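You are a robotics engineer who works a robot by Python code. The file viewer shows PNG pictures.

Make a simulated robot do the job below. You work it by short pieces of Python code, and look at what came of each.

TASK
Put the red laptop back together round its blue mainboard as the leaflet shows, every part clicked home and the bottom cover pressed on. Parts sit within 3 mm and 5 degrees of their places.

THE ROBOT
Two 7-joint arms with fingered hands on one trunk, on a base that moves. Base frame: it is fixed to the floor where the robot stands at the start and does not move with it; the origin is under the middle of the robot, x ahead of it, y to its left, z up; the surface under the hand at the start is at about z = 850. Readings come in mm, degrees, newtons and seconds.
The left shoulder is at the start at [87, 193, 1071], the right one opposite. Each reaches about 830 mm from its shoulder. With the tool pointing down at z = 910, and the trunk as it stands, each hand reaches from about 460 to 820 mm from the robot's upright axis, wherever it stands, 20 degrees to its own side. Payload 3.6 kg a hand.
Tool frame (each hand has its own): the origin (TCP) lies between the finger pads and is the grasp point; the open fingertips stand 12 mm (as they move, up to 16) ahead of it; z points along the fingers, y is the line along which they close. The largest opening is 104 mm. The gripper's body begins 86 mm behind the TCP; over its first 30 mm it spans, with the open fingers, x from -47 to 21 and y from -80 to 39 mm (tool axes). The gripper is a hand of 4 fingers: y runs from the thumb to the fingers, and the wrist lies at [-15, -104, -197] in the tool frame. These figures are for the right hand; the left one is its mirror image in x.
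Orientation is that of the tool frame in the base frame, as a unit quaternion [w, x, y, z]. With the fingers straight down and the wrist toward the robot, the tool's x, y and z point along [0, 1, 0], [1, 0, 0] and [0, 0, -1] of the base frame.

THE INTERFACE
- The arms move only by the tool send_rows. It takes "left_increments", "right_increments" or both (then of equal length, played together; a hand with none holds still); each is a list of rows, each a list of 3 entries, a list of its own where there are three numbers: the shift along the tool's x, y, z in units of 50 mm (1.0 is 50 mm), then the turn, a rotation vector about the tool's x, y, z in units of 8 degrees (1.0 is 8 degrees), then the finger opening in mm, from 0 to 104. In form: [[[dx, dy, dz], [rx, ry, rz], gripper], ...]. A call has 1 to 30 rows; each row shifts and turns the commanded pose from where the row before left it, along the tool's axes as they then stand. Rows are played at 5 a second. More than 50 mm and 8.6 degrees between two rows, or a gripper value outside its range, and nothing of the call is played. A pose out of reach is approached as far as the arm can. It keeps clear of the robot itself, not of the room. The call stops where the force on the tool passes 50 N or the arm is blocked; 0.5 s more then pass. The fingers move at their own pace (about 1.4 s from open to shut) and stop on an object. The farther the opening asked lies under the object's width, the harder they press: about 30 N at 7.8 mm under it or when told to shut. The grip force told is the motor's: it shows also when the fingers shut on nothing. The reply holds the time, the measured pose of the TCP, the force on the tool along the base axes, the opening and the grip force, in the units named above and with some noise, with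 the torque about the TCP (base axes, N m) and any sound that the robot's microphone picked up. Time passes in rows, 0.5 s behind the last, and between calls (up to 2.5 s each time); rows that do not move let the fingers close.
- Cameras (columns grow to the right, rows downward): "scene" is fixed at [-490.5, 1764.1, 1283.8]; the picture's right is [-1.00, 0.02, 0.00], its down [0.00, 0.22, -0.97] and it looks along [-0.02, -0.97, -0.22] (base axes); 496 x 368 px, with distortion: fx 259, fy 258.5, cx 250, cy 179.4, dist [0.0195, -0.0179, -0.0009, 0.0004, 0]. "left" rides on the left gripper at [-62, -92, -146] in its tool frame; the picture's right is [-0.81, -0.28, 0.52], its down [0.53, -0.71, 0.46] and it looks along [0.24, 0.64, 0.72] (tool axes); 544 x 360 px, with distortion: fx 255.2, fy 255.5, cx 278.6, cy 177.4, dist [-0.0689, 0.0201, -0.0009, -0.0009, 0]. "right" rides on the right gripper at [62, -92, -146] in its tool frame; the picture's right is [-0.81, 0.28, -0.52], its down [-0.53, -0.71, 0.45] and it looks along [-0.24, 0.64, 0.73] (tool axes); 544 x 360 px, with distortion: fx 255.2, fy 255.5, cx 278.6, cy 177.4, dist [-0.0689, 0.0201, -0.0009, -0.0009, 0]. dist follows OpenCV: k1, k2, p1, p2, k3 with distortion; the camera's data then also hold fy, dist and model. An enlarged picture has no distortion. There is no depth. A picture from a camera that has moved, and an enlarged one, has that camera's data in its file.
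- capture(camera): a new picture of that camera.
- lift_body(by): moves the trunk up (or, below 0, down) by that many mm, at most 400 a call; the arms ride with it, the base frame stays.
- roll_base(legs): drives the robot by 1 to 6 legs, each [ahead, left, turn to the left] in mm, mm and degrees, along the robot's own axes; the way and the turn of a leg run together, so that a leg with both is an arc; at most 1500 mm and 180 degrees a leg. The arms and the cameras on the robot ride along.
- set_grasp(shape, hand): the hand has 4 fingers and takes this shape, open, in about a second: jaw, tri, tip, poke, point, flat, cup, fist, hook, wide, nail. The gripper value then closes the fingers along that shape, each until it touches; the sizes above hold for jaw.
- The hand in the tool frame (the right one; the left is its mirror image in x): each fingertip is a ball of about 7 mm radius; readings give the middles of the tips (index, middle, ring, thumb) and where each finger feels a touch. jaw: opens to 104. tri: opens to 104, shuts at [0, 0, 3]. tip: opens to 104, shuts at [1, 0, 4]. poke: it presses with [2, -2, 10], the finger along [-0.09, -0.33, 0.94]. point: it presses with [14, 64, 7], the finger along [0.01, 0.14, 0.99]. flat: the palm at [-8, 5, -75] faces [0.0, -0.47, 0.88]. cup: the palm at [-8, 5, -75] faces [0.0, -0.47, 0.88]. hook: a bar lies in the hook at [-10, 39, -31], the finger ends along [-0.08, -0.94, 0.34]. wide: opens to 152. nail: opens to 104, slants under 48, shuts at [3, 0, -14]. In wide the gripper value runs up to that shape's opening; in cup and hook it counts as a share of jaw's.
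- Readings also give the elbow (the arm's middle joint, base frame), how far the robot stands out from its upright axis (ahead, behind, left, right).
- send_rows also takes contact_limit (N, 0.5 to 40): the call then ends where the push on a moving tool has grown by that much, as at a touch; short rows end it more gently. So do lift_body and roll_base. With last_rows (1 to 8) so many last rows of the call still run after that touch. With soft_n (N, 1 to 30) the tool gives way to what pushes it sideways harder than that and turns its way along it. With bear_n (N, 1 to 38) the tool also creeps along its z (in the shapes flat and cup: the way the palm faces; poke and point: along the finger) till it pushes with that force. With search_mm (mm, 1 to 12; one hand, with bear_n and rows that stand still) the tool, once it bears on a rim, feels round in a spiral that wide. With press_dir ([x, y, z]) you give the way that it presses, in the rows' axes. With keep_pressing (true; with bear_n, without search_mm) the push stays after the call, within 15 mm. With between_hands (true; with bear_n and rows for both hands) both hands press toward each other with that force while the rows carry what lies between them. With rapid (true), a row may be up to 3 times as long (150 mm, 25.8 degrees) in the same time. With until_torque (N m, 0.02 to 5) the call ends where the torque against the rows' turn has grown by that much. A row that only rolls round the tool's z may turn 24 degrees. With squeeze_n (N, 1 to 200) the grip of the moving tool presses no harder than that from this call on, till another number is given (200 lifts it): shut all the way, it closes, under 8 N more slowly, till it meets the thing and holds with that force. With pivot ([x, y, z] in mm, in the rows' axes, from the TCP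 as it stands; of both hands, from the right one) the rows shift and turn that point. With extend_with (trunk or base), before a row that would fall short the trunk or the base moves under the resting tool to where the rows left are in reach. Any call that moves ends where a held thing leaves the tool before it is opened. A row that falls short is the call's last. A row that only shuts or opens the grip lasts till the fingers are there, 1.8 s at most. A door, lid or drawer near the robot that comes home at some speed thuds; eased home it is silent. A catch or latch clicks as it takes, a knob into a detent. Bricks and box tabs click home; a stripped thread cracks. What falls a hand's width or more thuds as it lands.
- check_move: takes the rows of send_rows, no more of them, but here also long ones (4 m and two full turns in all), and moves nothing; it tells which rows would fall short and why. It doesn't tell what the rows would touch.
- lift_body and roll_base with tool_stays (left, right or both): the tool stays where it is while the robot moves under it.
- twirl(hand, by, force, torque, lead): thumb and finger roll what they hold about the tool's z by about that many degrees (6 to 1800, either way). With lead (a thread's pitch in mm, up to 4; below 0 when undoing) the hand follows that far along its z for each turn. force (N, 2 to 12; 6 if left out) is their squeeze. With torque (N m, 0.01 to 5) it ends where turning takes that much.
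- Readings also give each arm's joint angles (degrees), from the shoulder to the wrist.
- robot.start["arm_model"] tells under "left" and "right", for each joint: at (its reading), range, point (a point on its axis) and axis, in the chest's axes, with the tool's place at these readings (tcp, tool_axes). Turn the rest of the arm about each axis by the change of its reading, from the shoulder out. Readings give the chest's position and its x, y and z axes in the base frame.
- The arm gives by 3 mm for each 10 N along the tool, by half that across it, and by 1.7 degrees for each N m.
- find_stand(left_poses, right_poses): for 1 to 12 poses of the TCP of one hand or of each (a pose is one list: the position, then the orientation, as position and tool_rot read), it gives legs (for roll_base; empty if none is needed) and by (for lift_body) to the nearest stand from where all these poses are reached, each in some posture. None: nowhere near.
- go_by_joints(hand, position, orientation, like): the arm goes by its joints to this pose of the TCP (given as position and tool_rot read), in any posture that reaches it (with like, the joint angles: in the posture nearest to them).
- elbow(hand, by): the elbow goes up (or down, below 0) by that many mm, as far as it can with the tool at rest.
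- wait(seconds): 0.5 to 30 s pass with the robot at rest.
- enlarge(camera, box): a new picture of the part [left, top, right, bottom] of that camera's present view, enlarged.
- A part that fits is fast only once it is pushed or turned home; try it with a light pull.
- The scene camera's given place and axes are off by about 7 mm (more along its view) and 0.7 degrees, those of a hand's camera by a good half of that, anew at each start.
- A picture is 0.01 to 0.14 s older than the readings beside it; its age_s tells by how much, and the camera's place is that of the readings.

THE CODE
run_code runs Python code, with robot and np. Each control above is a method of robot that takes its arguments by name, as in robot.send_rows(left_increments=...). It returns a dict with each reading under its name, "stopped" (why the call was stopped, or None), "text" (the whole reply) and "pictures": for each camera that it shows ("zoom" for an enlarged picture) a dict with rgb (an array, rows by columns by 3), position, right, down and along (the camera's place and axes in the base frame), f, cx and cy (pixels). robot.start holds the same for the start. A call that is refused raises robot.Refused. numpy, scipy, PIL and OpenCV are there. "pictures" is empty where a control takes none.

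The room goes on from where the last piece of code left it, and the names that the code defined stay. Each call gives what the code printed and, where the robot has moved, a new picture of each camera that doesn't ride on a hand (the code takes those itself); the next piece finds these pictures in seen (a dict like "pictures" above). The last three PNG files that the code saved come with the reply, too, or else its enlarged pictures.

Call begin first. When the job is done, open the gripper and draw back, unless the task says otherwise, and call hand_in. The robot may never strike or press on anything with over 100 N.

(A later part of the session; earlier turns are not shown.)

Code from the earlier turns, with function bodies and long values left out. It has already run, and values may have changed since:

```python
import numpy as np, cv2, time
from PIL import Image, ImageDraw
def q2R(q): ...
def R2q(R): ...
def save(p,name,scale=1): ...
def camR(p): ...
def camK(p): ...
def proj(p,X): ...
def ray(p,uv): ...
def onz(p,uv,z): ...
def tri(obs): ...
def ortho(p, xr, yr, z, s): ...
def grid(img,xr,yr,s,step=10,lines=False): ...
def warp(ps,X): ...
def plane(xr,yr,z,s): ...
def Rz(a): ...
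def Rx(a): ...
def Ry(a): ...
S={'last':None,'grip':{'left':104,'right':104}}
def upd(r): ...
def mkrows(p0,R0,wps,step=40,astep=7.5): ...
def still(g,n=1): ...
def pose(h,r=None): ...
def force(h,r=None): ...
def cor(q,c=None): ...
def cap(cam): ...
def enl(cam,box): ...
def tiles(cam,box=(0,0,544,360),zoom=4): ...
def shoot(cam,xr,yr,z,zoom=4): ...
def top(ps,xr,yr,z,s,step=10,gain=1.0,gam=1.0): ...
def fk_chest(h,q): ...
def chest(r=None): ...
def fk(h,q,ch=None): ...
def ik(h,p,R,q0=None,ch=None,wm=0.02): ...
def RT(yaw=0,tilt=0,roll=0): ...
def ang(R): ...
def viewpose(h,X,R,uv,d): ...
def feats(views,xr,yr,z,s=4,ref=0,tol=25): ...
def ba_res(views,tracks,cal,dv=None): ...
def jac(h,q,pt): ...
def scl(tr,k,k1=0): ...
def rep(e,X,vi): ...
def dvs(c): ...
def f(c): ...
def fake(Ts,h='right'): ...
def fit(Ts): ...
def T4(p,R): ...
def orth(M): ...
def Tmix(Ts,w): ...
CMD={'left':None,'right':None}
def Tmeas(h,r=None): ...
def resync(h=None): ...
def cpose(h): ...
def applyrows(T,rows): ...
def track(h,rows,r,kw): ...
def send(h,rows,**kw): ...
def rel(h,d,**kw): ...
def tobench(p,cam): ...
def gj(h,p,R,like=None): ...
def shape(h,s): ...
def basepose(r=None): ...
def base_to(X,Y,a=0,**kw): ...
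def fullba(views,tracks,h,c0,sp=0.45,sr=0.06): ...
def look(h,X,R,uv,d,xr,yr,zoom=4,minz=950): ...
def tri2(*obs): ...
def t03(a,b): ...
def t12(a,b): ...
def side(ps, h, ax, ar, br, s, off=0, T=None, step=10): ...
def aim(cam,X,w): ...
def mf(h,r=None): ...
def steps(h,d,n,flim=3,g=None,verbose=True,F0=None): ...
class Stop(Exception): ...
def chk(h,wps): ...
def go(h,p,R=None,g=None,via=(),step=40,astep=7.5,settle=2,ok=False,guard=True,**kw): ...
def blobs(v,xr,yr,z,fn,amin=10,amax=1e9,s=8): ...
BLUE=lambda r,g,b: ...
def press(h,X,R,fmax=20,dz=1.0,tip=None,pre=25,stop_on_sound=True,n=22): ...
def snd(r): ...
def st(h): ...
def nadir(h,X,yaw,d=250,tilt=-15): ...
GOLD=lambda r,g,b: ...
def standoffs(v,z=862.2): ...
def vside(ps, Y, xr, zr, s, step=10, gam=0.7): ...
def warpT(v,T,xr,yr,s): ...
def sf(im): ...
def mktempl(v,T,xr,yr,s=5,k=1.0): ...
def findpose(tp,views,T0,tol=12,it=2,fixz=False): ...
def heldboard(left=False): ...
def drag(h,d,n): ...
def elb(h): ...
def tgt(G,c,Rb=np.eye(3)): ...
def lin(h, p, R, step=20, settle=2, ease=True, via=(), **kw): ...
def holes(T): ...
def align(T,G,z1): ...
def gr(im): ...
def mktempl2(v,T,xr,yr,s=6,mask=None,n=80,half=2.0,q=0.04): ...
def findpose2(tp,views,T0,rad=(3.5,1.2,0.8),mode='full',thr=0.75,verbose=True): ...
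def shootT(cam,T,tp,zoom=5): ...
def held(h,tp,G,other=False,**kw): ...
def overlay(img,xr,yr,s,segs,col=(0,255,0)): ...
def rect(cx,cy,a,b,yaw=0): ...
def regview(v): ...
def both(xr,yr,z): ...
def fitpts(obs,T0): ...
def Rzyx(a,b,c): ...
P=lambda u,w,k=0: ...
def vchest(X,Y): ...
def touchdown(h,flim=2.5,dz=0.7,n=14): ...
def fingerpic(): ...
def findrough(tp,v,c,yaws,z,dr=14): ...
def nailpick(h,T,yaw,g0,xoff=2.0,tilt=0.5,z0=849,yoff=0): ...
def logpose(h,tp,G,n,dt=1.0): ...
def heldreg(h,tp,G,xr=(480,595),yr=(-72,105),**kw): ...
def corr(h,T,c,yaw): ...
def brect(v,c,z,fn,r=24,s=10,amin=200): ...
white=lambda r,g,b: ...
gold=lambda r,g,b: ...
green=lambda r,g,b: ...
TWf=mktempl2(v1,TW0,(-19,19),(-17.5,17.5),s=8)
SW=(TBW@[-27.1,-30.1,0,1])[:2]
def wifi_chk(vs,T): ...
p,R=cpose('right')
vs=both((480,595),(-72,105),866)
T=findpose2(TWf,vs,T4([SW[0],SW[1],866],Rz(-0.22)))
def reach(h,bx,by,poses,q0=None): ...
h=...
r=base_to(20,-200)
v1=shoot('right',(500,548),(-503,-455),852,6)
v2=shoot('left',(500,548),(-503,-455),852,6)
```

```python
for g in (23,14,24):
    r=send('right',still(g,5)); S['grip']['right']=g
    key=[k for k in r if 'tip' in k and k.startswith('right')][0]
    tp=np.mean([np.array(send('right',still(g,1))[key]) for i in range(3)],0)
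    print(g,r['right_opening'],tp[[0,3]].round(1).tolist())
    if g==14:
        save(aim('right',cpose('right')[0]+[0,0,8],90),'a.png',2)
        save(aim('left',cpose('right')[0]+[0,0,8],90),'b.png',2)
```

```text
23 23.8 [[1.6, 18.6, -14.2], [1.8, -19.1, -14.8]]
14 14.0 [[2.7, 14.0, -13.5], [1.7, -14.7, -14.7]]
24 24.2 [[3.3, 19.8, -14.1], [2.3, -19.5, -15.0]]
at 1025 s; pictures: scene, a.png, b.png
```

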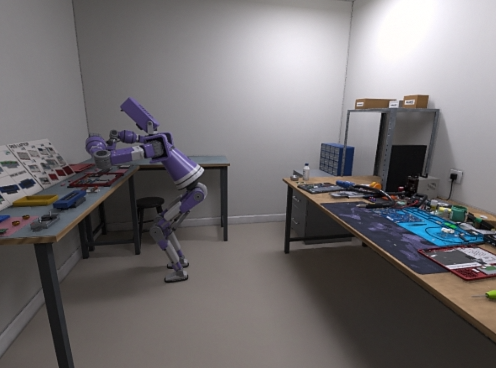

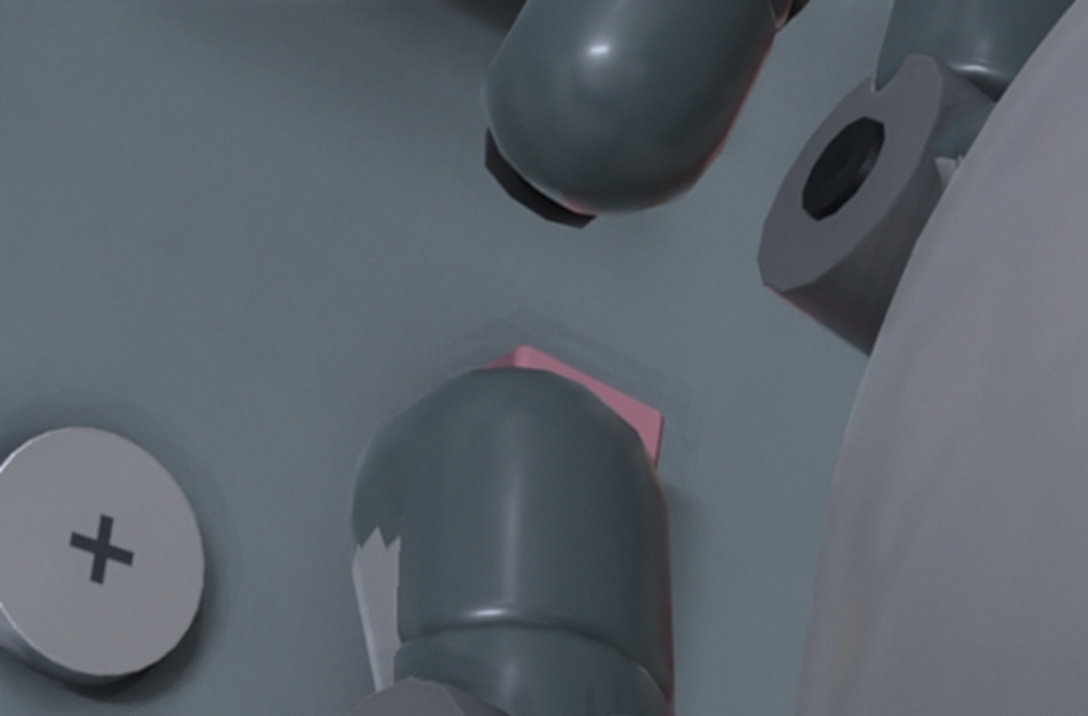

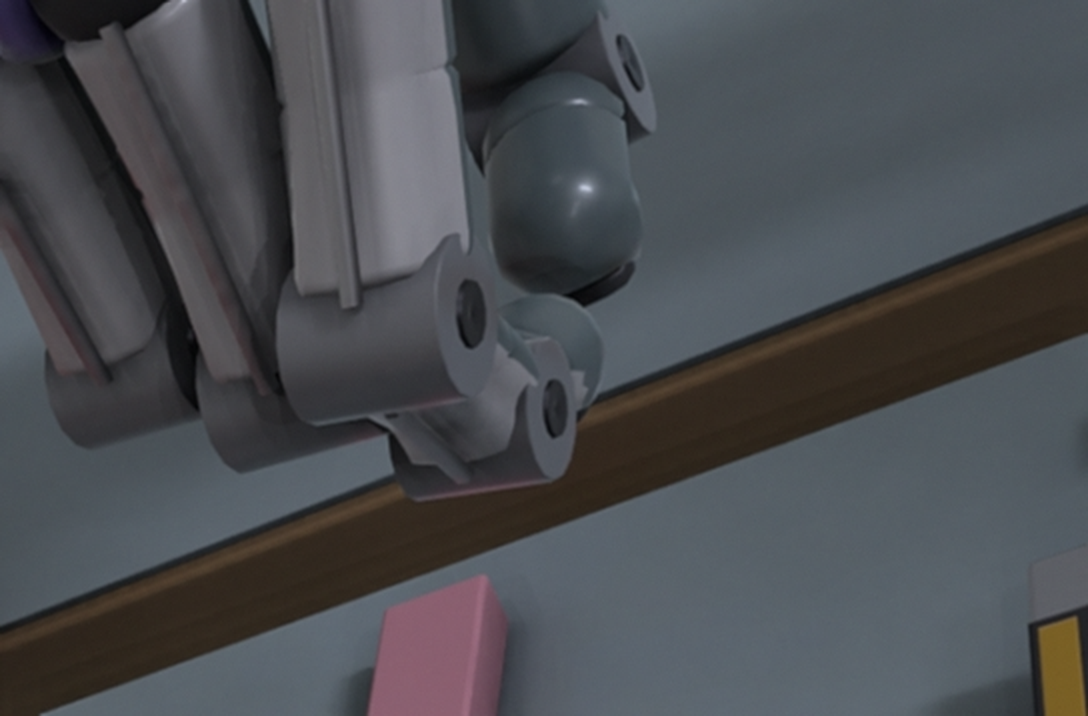

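```python
def coinfit(v,c,z,r0=9.95,show=None):
    # circle fit on the plus sign + outline
    xr=(c[0]-15,c[0]+15); yr=(c[1]-15,c[1]+15); s=12
    im=top(v,xr,yr,z,s,0).astype(np.float32); g=cv2.GaussianBlur(im.mean(2),(0,0),1.0)
    t=np.full((int(9*s),int(9*s)),1.0,np.float32); best=None
    for a in range(0,90,3):
        t=np.ones((108,108),np.float32); t[54-7:54+7,54-34:54+34]=0; t[54-34:54+34,54-7:54+7]=0
        t=cv2.warpAffine(t,cv2.getRotationMatrix2D((53.5,53.5),a,1),(108,108),borderValue=1)
        m=cv2.matchTemplate(g,cv2.GaussianBlur(t,(0,0),1.5),cv2.TM_CCOEFF_NORMED); _,mx,_,(j,i)=cv2.minMaxLoc(m)
        if best is None or mx>best[0]: best=(mx,a,np.array([xr[1]-(i+53.5)/s,yr[1]-(j+53.5)/s,z]))
    print('   plus',round(best[0],2),best[1],best[2].round(2)); return best[2]
a=coinfit(v1,(523,-478),853.1); b=coinfit(v2,(523,-478),853.1); print(tri2((v1,a),(v2,b)))
C0=np.array([522.8,-477.8,853.1])
yaw=85; R=RT(yaw,0.5)
p=C0-RT(yaw)@np.array([1.8,-0.2,0]); p[2]=0; PB=p.copy()
go('right',p+[0,0,880],R,g=21,step=20); go('right',p+[0,0,858],step=10,settle=4); st('right')
v1=shoot('right',(500,548),(-503,-455),852,5); a1=coinfit(v1,(523,-478),853.1)
print('in tool',(np.linalg.inv(CMD['right'])@np.r_[a1-[0.6,0.2,0],1])[:3].round(2))
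save(aim('left',[523,-478,860],100),'a.png',1); save(aim('right',[523,-478,855],120),'b.png',1)
```

```text
plus 0.99 6 [ 523.54 -477.54  853.1 ]
   plus 0.99 6 [ 523.04 -477.96  853.1 ]
(array([ 523.2, -477.7,  853.4]), np.float64(0.23))
right p [ 523.3 -478.4  858.2] ytr [85.2  0.6 -0.3] open 20.6 gf 0.0 F [-0.3 -0.2 -0.2] q [110, 68, -74, 90, 119, -76, -67] 
   plus 0.86 6 [ 523.29 -477.29  853.1 ]
in tool [1.71 0.19 4.9 ]
at 1028 s; pictures: scene, a.png, b.png
```

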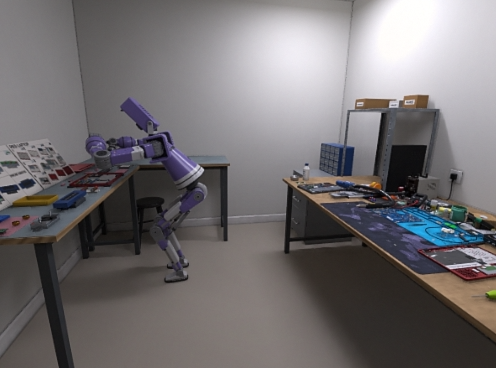

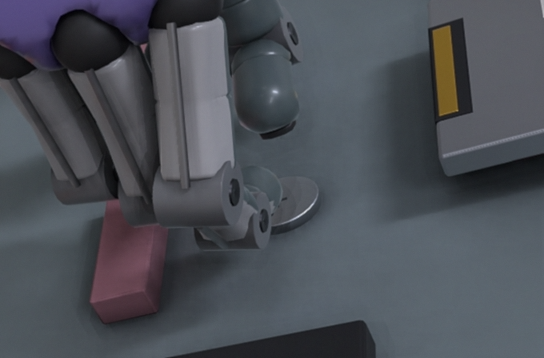

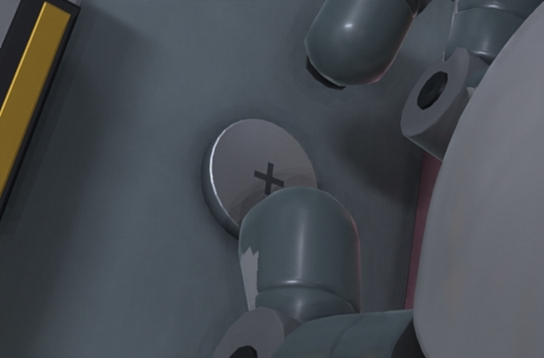

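```python
go('right',PB+[0,0,850],step=6,settle=3); st('right')
go('right',PB+[0,0,846],step=4,settle=4); st('right')
touchdown('right',flim=2.6); st('right')
save(aim('right',[523,-478,855],120),'a.png',1)
r=send('right',still(0,6),squeeze_n=5,bear_n=3); S['grip']['right']=0; st('right'); print(snd(r)); resync('right')
p,R=cpose('right')
r=go('right',[p[0],p[1],849],R,step=3,ok=True,settle=3); st('right'); print(r['stopped'])
r=send('right',still(0,6)); st('right')
save(aim('left',[523,-478,860],100),'b.png',1); save(aim('right',[523,-478,858],90),'c.png',2)
```

```text
right p [ 524.4 -479.7  850.4] ytr [85.2  0.6 -0.3] open 20.6 gf 0.1 F [ 0.   0.2 -0.2] q [109, 68, -74, 90, 119, -75, -68] 
right p [ 524.9 -478.8  845.7] ytr [85.2  0.6 -0.3] open 20.6 gf 0.1 F [-0.   0.  -0.2] q [109, 68, -74, 90, 118, -75, -68] 
  z 843.1 843.8 [0.5 0.3 0.7] [[5.8, 12.7, -6.2], None, None, None]
  z 842.4 843.3 [0.1 0.3 2.2] [[5.5, 13.7, -7.3], None, None, [2.1, -18.4, -7.0]]
  z 841.7 843.0 [0.2 0.1 2.4] [[5.8, 12.7, -6.5], None, None, [1.5, -19.7, -7.2]]
  z 841.0 843.3 [-0.1 -1.   5.4] [[5.8, 14.1, -7.0], None, None, [2.0, -18.5, -7.1]]
right p [ 523.8 -477.1  843.3] ytr [85.2  0.6 -0.4] open 21.4 gf 0.0 F [-0.2 -1.   5.2] q [108, 68, -74, 90, 118, -75, -68] [[5.8, 14.1, -7.0], None, None, [2.0, -18.5, -7.1]]
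right p [ 523.9 -476.7  843.3] ytr [85.2  0.6 -0.4] open 14.6 gf 4.9 F [0.2 0.6 3.4] q [108, 68, -74, 90, 118, -74, -68] [[3.0, 10.4, -9.0], None, None, [0.8, -9.2, -9.1]]
[]
right p [ 524.4 -477.1  847.7] ytr [85.2  0.6 -0.3] open 14.0 gf 4.9 F [-0.3 -0.3  0.4] q [109, 68, -74, 90, 118, -75, -68] [[1.2, 8.9, -9.0], None, None, [1.4, -10.3, -8.3]]
None
right p [ 524.5 -477.1  847.7] ytr [85.2  0.6 -0.3] open 14.0 gf 5.0 F [-0.3 -0.1 -0. ] q [109, 68, -74, 90, 118, -75, -68] [[1.5, 9.4, -9.0], None, None, [0.2, -10.1, -7.7]]
at 1041 s; pictures: scene, a.png, b.png, c.png
```

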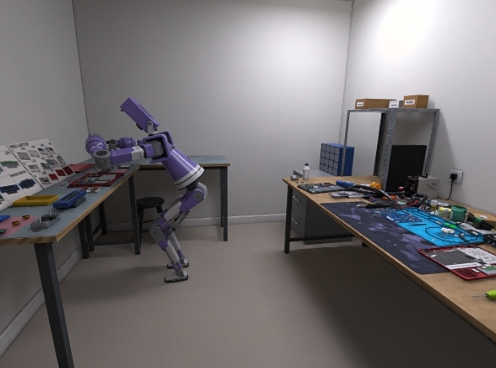

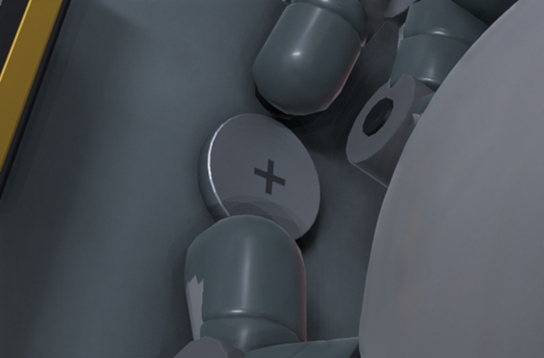

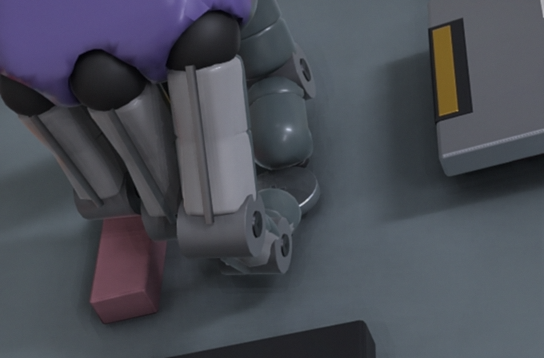

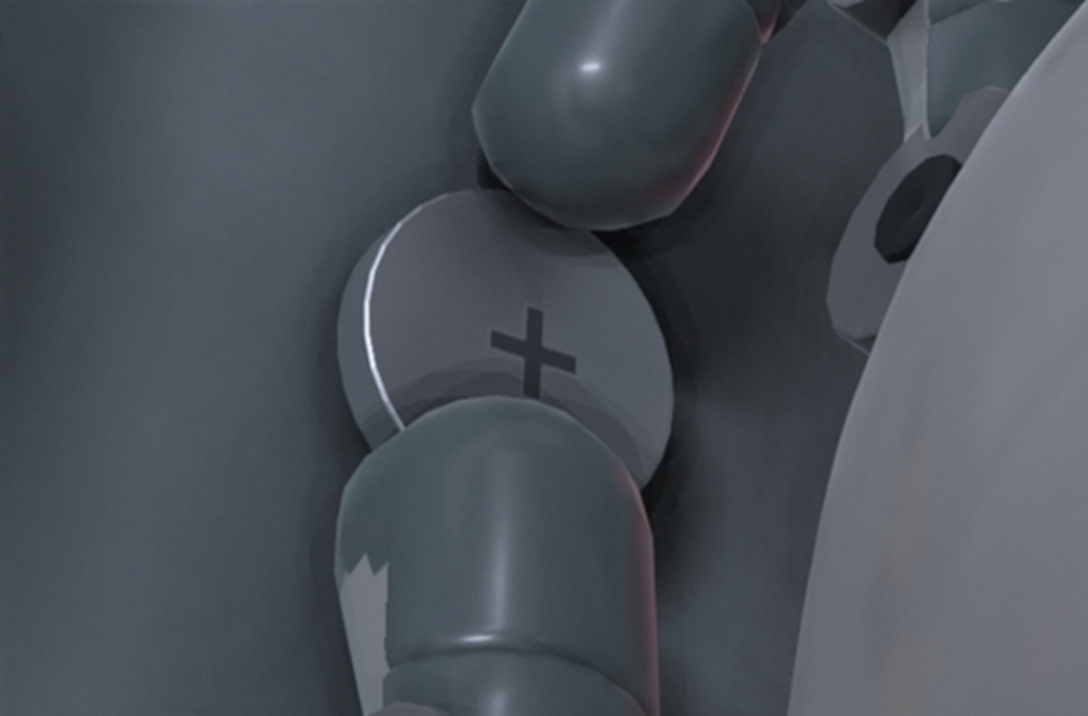

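```python
go('left',[520,110,965],RT(-45,15),via=[([540,0,990],RT(-50,18))],step=30); st('left')
for p,R in [([524,-472,880],RT(85,1)),([520,-330,882],RT(85,2)),([516,-180,884],RT(85,4)),([513,-54,874],RT(85,6))]:
    via=[(np.array([513,-62,884.]),RT(85,6))] if p[2]==874 else []
    r=lin('right',p,R,step=16,via=via); print(r['stopped'], r['right_opening'], r.get('right_touch'))
    if not r.get('right_touch') or r['stopped']: break
st('right')
vs=both((480,595),(-72,105),866)
Image.fromarray(np.hstack([top(v,(485,540),(-80,-25),885,11,5) for v in vs])).save('a.png')
save(cap('left'),'b.png',2); save(cap('right'),'c.png',2)
```

```text
left p [518.8 109.2 964.3] ytr [-44.9  15.    0.1] open 0.1 gf 0.0 F [-0.4 -0.1 -0.1] q [93, 85, -46, 109, 113, -55, -27] 
None 13.9 [[-0.1, 9.1, -8.2], None, None, [0.3, -9.8, -8.3]]
None 14.0 [[0.5, 8.8, -8.0], None, None, [1.6, -10.9, -7.2]]
None 14.0 [[-0.7, 7.9, -7.5], None, None, [-0.6, -10.8, -9.0]]
None 14.0 [[-0.8, 8.7, -8.7], None, None, [0.0, -11.0, -7.8]]
right p [512.7 -53.2 874.2] ytr [84.8  6.1 -0. ] open 14.0 gf 4.8 F [ 0.   0.4 -0.2] q [118, 17, -83, 92, 92, -53, -13] [[-0.8, 8.7, -8.7], None, None, [0.0, -11.0, -7.8]]
  matches [63] rms 0.039 pos [532.93  16.81 862.55] ypr [-0.11 -0.01  0.  ] camshift [ 0. -0. -0.]
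  matches [130] rms 0.048 pos [532.5   15.65 863.05] ypr [-0.12 -0.11 -0.09] camshift [ 0. -0. -0.]
at 1056 s; pictures: scene, a.png, b.png, c.png
```

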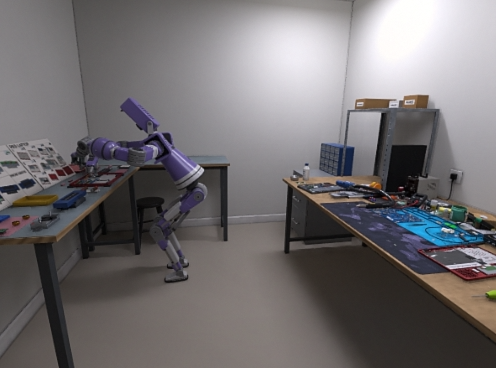

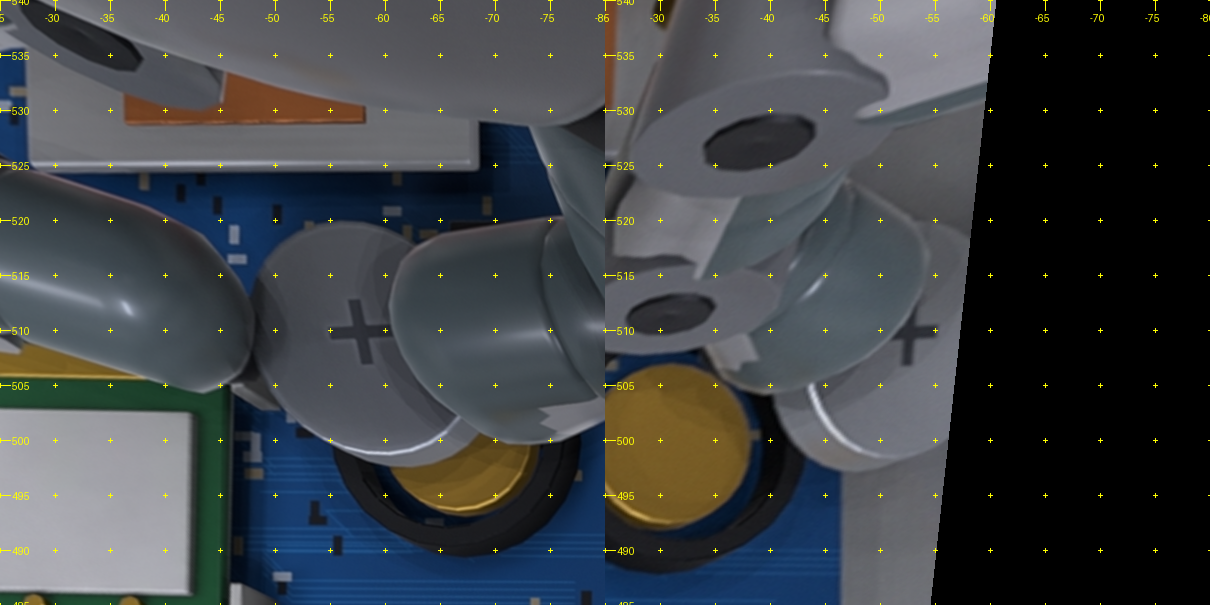

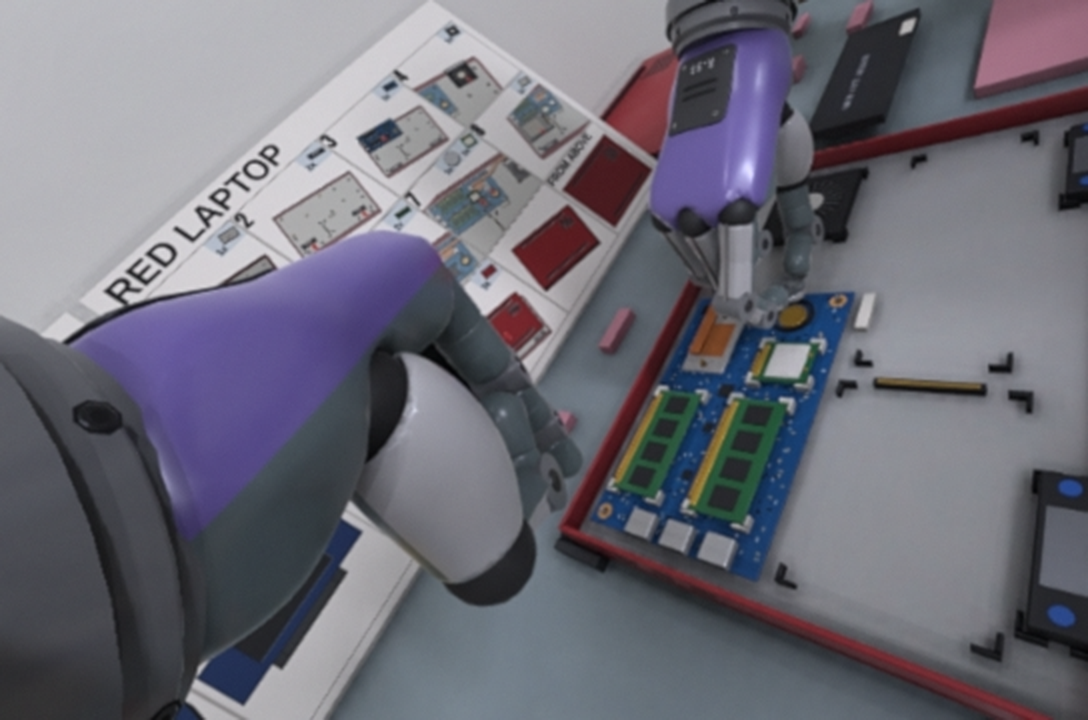

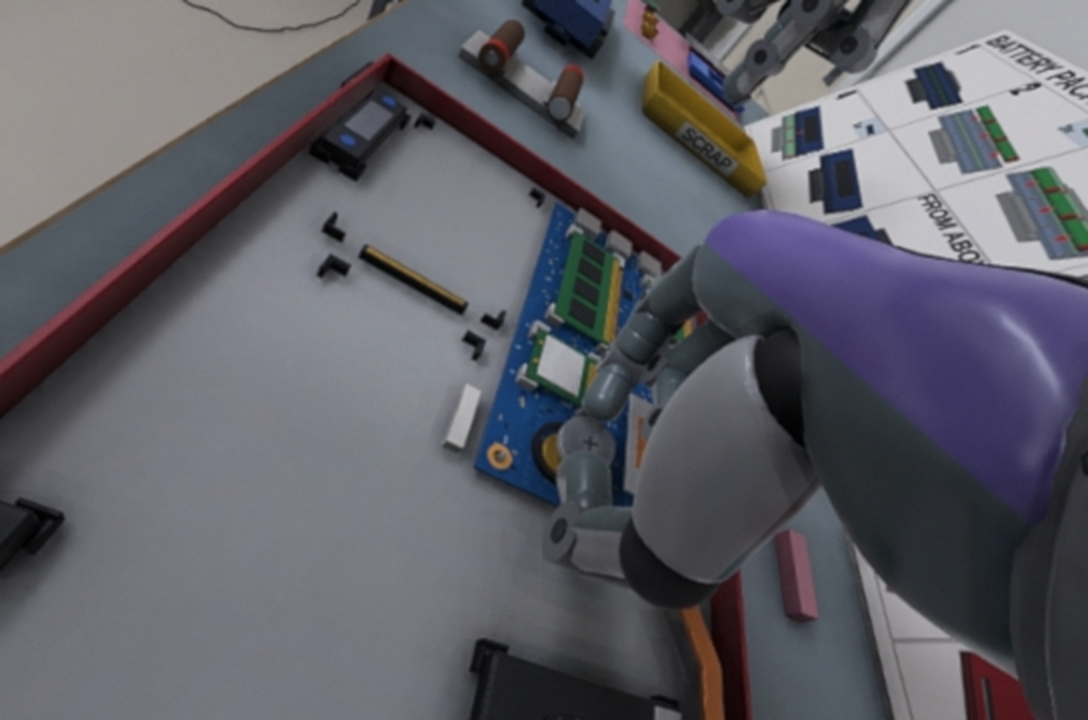

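```python
def coinpose(c):
    vs=both((480,595),(-90,105),866)
    a=coinfit(vs[0],c,c[2]); b=coinfit(vs[1],c,c[2]); X,e=tri2((vs[0],a),(vs[1],b))
    a=coinfit(vs[0],X,X[2]); b=coinfit(vs[1],X,X[2]); X,e=tri2((vs[0],a),(vs[1],b))
    C=X-[0.55,0.25,0]; print('coin',C,e)
    th=np.linspace(0,2*np.pi,60); circ=[(C[0]+10*np.cos(t),C[1]+10*np.sin(t)) for t in th]
    xr=(490,535); yr=(-73,-28)
    Image.fromarray(np.hstack([overlay(top(v,xr,yr,C[2],13,5),xr,yr,13,[circ]) for v in vs])).save('a.png')
    return C,vs
SC=np.array([512.05,-50.65])
C,vs=coinpose(np.array([511,-55,883.]))
p,R=cpose('right'); d=np.r_[SC-C[:2],870.5-C[2]]; print(d)
if np.abs(d[:2]).max()<8 and -16<d[2]<-8:
    lin('right',p+[d[0],d[1],-3],R,step=4); lin('right',p+d,R,step=3,settle=4); st('right')
    C,vs=coinpose(np.r_[SC,870.5])
save(aim('left',[512,-45,868],100),'b.png',2)
```

```text
matches [61] rms 0.035 pos [532.95  16.87 862.49] ypr [-0.1   0.01  0.03] camshift [-0. -0. -0.]
  matches [133] rms 0.046 pos [532.51  15.61 863.01] ypr [-0.13 -0.1  -0.1 ] camshift [ 0. -0. -0.]
   plus 0.75 6 [511.12 -56.12 883.  ]
   plus 0.49 6 [506.88 -61.88 883.  ]
   plus 0.74 6 [509.12 -58.71 886.2 ]
   plus 0.5 6 [505.04 -58.54 886.2 ]
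coin [506.45 -59.75 886.2 ] 1.74
[  5.6   9.1 -15.7]
at 1056 s; pictures: a.png, b.png
```

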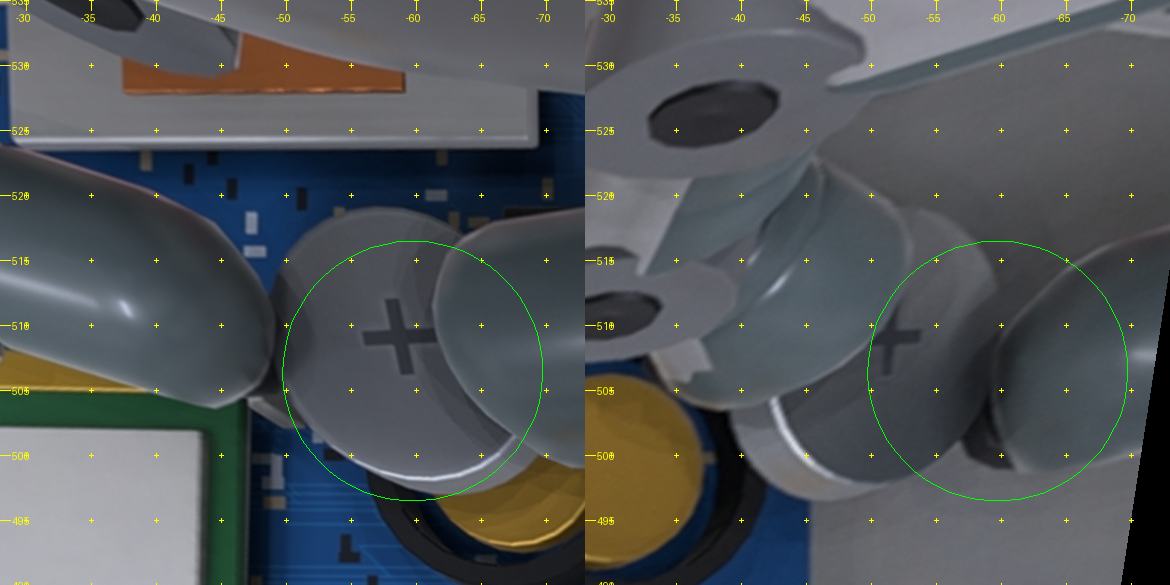

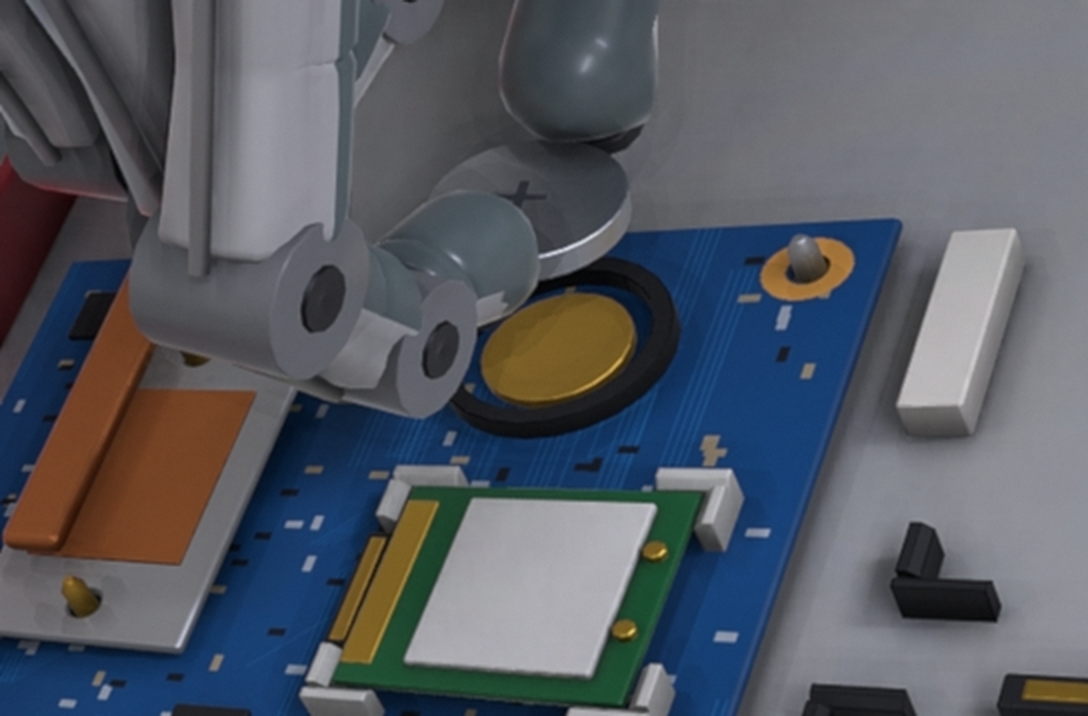

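```python
X,e=tri2((vs[0],[509.12,-58.7,886.2]),(vs[1],[509.0,-51.45,886.2])); print(X,e)
C=X-[0.55,0.25,0]
p,R=cpose('right'); GC=(np.linalg.inv(CMD['right'])@np.r_[C,1]); print('in tool',GC.round(2))
d=np.r_[SC-C[:2],871-C[2]]; print(d)
lin('right',p+[d[0],d[1],-3],R,step=4); lin('right',p+d,R,step=3,settle=4); st('right')
def coinshow(z=None):
    vs=both((480,595),(-90,105),866); C=(CMD['right']@GC)[:3]; z=C[2] if z is None else z
    th=np.linspace(0,2*np.pi,60); circ=[(SC[0]+10*np.cos(t),SC[1]+10*np.sin(t)) for t in th]
    xr=(494,530); yr=(-69,-33)
    Image.fromarray(np.hstack([overlay(top(v,xr,yr,z,18,2,gam=0.8),xr,yr,18,[circ]) for v in vs])).save('a.png'); print('z',z)
    return vs
vs=coinshow()
save(aim('left',[512,-45,868],100),'b.png',2)
```

```text
[511.5 -55.5 882.2] 0.04
in tool [ 1.83 -1.2  -8.36  1.  ]
[  1.1   5.1 -11.2]
right p [515.6 -48.9 863.1] ytr [84.8  6.1 -0. ] open 14.0 gf 5.2 F [ 0.2  0.1 -0.3] q [116, 16, -84, 90, 92, -52, -13] [[-0.8, 8.7, -8.5], None, None, [-0.5, -11.1, -7.7]]
  matches [60] rms 0.043 pos [533.08  17.3  862.27] ypr [-0.07  0.01  0.03] camshift [ 0. -0.  0.]
  matches [112] rms 0.045 pos [532.58  15.71 863.12] ypr [-0.1  -0.12 -0.09] camshift [ 0. -0.  0.]
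z 871.0279305262295
at 1059 s; pictures: scene, a.png, b.png
```

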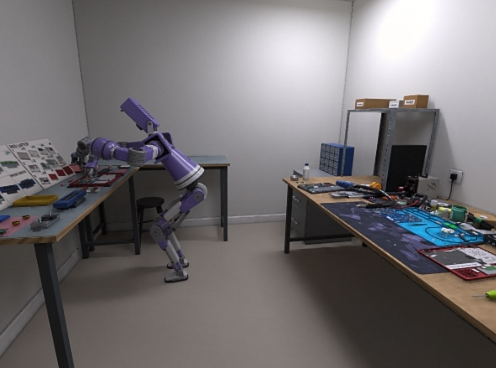

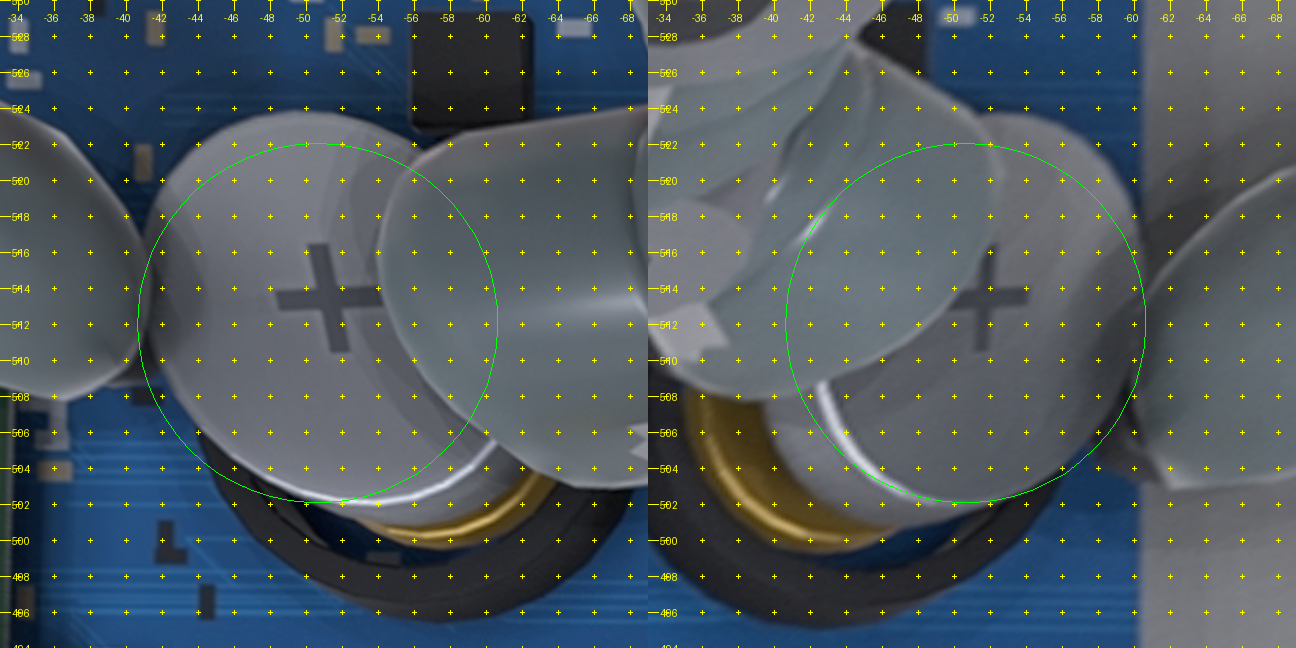

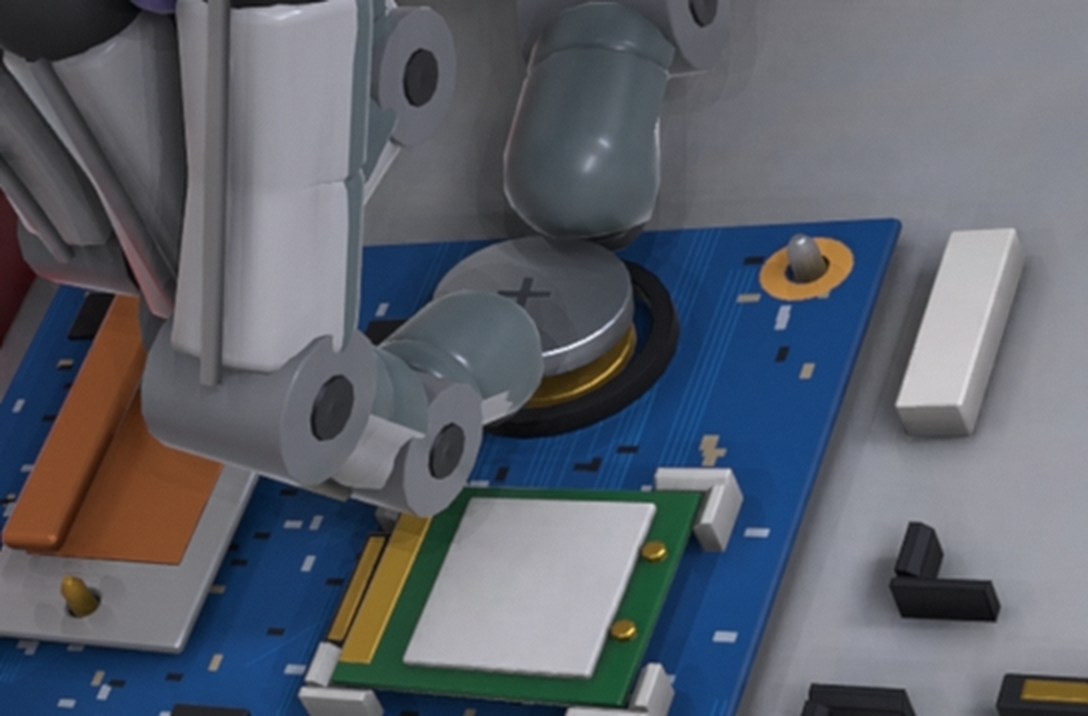

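```python
p,R=cpose('right'); go('right',p+[-0.7,0.6,0],R,settle=3)
F=steps('right',[0,0,-0.7],9,flim=0.9); st('right')
vs=coinshow()
save(aim('left',[512,-45,868],100),'b.png',2)
```

```text
cmd [513.5 -48.1 862.1] meas [514.6 -49.5 862.5] F [ 0. -0.  0.] op 14.0
 cmd [513.5 -48.1 861.4] meas [514.5 -49.  862.4] F [ 0.4 -0.1  0.2] op 14.0
 cmd [513.5 -48.1 860.7] meas [514.3 -49.7 860.6] F [-0.1  0.3 -0.2] op 14.2
 cmd [513.5 -48.1 860. ] meas [514.1 -48.7 859.7] F [ 0.2 -0.6  0.4] op 14.2
 cmd [513.5 -48.1 859.3] meas [514.  -49.3 858.2] F [0.3 0.3 1.5] op 14.3
right p [514.  -49.3 858.2] ytr [84.8  6.1 -0. ] open 14.3 gf 4.4 F [0.2 0.2 1.7] q [116, 16, -84, 91, 91, -52, -13] [[-1.3, 9.1, -8.0], None, None, [-1.2, -10.6, -7.3]]
  matches [60] rms 0.054 pos [533.01  17.2  861.59] ypr [-0.07  0.01 -0.  ] camshift [-0.  0.  0.]
  matches [117] rms 0.039 pos [532.6   15.71 863.11] ypr [-0.1  -0.12 -0.08] camshift [ 0. -0. -0.]
z 867.5279305262293
at 1065 s; pictures: scene, a.png, b.png
```

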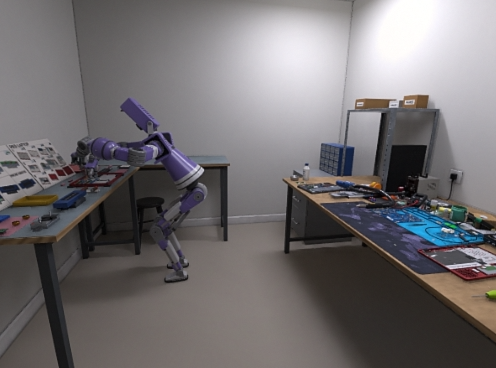

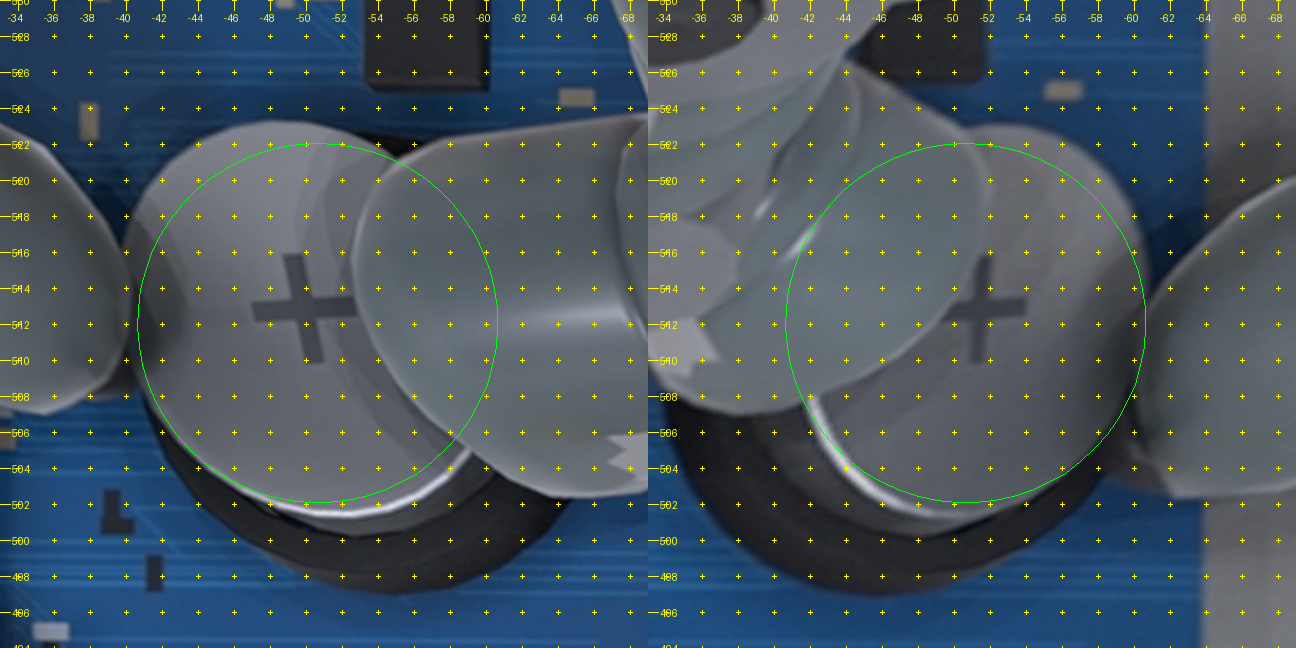

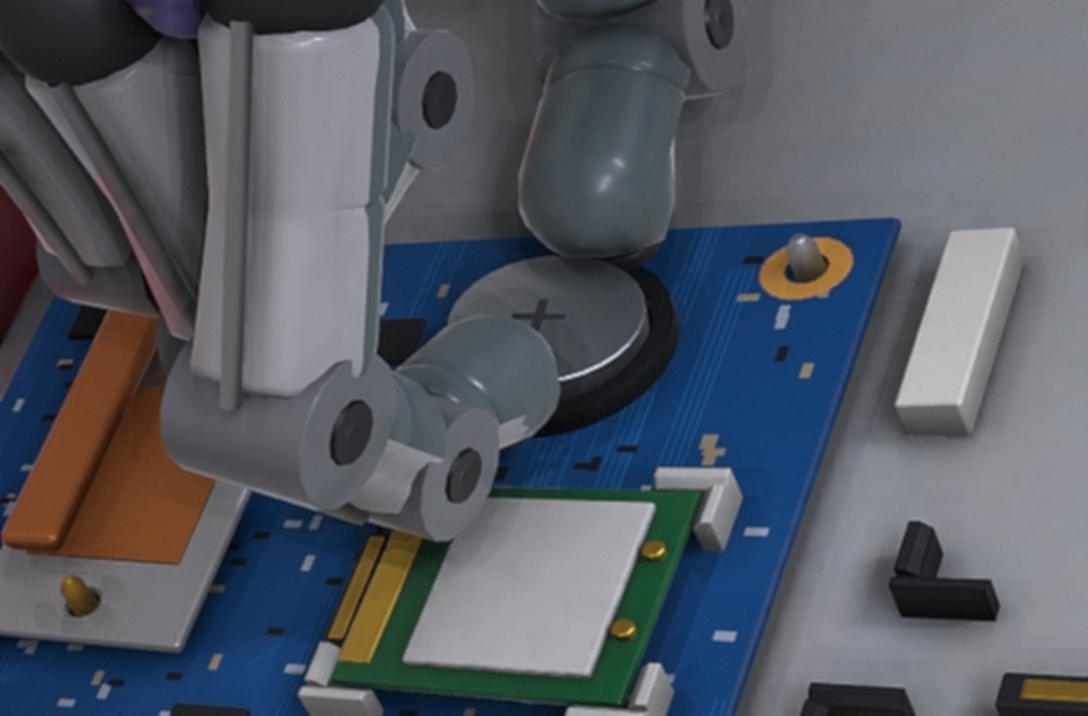

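```python
p,R=cpose('right'); go('right',p+[0.1,-0.1,0.3],R,settle=2)
r=send('right',still(20,6),squeeze_n=200); S['grip']['right']=20; st('right'); print(snd(r))
p,R=cpose('right')
go('right',p+[0,0,8],R,step=4,ok=True); go('right',p+[0,-10,60],R,step=20,ok=True)
vs=coinshow(866.8)
save(aim('left',[512,-45,868],100),'b.png',2)
```

```text
right p [514.  -49.4 858.2] ytr [84.8  6.1 -0. ] open 20.4 gf 0.0 F [ 0.2 -0.  -0. ] q [116, 16, -84, 91, 91, -52, -13] 
[]
  matches [113] rms 0.049 pos [533.63  17.16 862.3 ] ypr [-0.11  0.01  0.05] camshift [-0. -0.  0.]
  matches [133] rms 0.041 pos [532.58  15.71 863.06] ypr [-0.1  -0.13 -0.07] camshift [0. 0. 0.]
z 866.8
at 1070 s; pictures: scene, a.png, b.png
```

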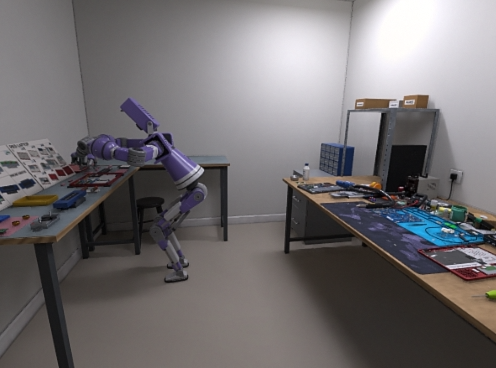

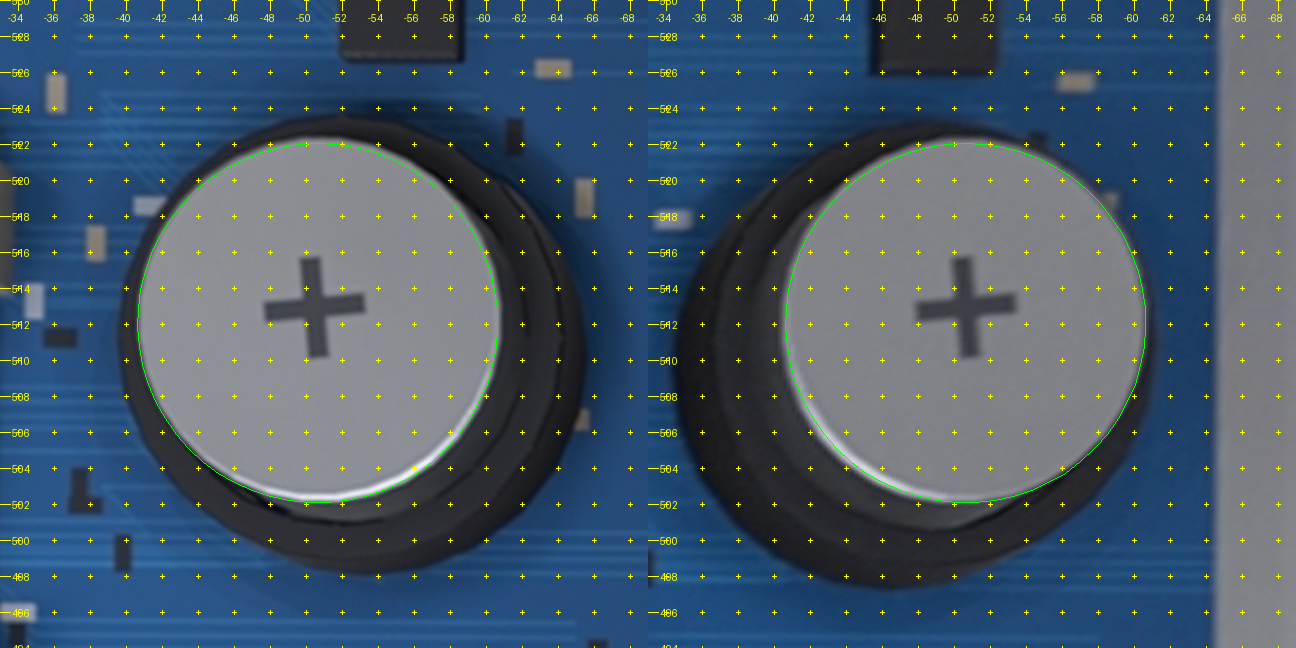

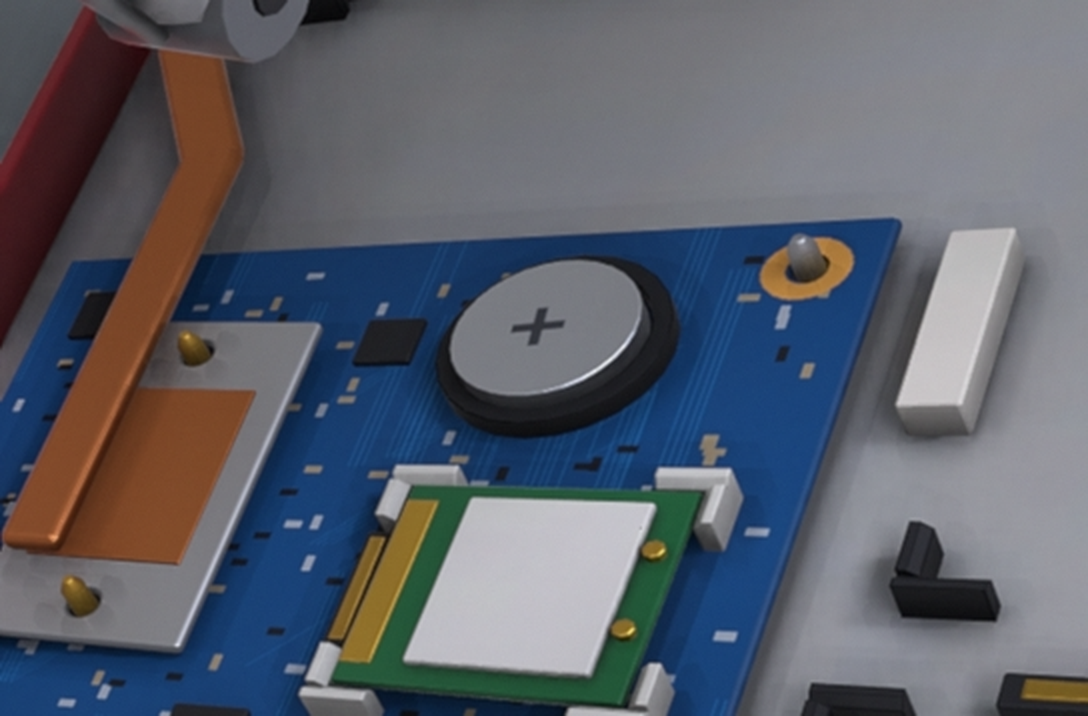

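```python
go('right',[512,-70,930],RT(45,3),step=25)
shape('right','poke')
h=press('right',[512.3,-50.7,866.8],RT(45,3),fmax=10,tip=[3.5,2,11.5]); print(h); st('right')
```

```text
[] 0.2 [[0.9, 5.6, 5.0], [-9.6, -3.0, -46.2], [-25.2, -6.9, -49.2], [12.1, 1.0, -38.7]]
  z 868.9/869.0 [-0.1  0.5 -0.4]  
  z 867.9/866.9 [ 0.4  0.5 -0.4]  
  z 866.9/866.2 [-0.1  0.5  0.4]  
  z 865.9/866.2 [-0.3  0.7  1.9] ['heard: snap'] 
True
right p [512.9 -54.5 901.8] ytr [45.   3.   0.2] open 0.2 gf 0.0 F [-0.   0.1 -0.4] q [128, 14, -90, 104, 63, -63, 53]
at 1080 s; pictures: scene
```

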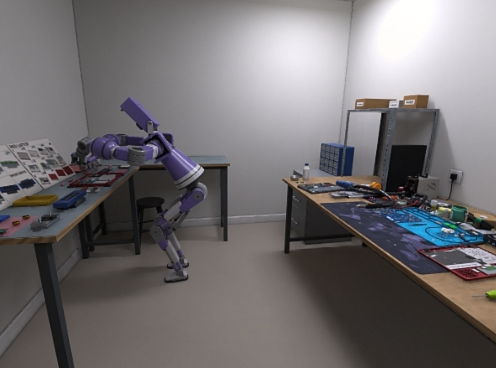

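```python
go('right',[520,-200,960],RT(20,0),step=30)
go('left',[520,150,985],RT(-30,10),step=30)
r=base_to(-50,-80); print(basepose(), r['stopped']); st('right'); st('left')
p,R=nadir('right',[440,30,860],10,d=240,tilt=-10); print(p.round(), ik('right',p,R))
p2,R2=nadir('left',[440,-100,860],-10,d=240,tilt=-10); print(p2.round(), ik('left',p2,R2))
```

```text
[] (array([-45.11489667, -81.4089436 ]), 0.5999999999999996)
(array([-45.11489667, -81.4089436 ]), 0.5999999999999996) None
right p [457.3 -86.5 959.8] ytr [19.9  0.2 -0. ] open 0.2 gf 0.2 F [ 0.5 -0.2 -0.1] q [136, 33, -87, 118, 69, -79, 68] 
left p [456.5 262.9 985.6] ytr [-29.8  10.2  -0.1] open 0.1 gf 0.1 F [-0.8 -0.6 -0.4] q [97, 87, -45, 110, 101, -60, -8] 
[515. -20. 940.] (array([133.81116513,  13.4786816 , -88.39061424,  88.01143045,  74.69507709, -82.95485281,  66.12036647]), np.float64(8.943687956508844e-05), np.float64(32.0451471944496))
[515. -50. 940.] (array([123.91379126,  27.19914655, -75.46397939,  98.16470774,  68.59316932, -90.26476076,  57.67523719]), np.float64(0.0002170398798152963), np.float64(24.735239243453492))
at 1085 s; pictures: scene
```

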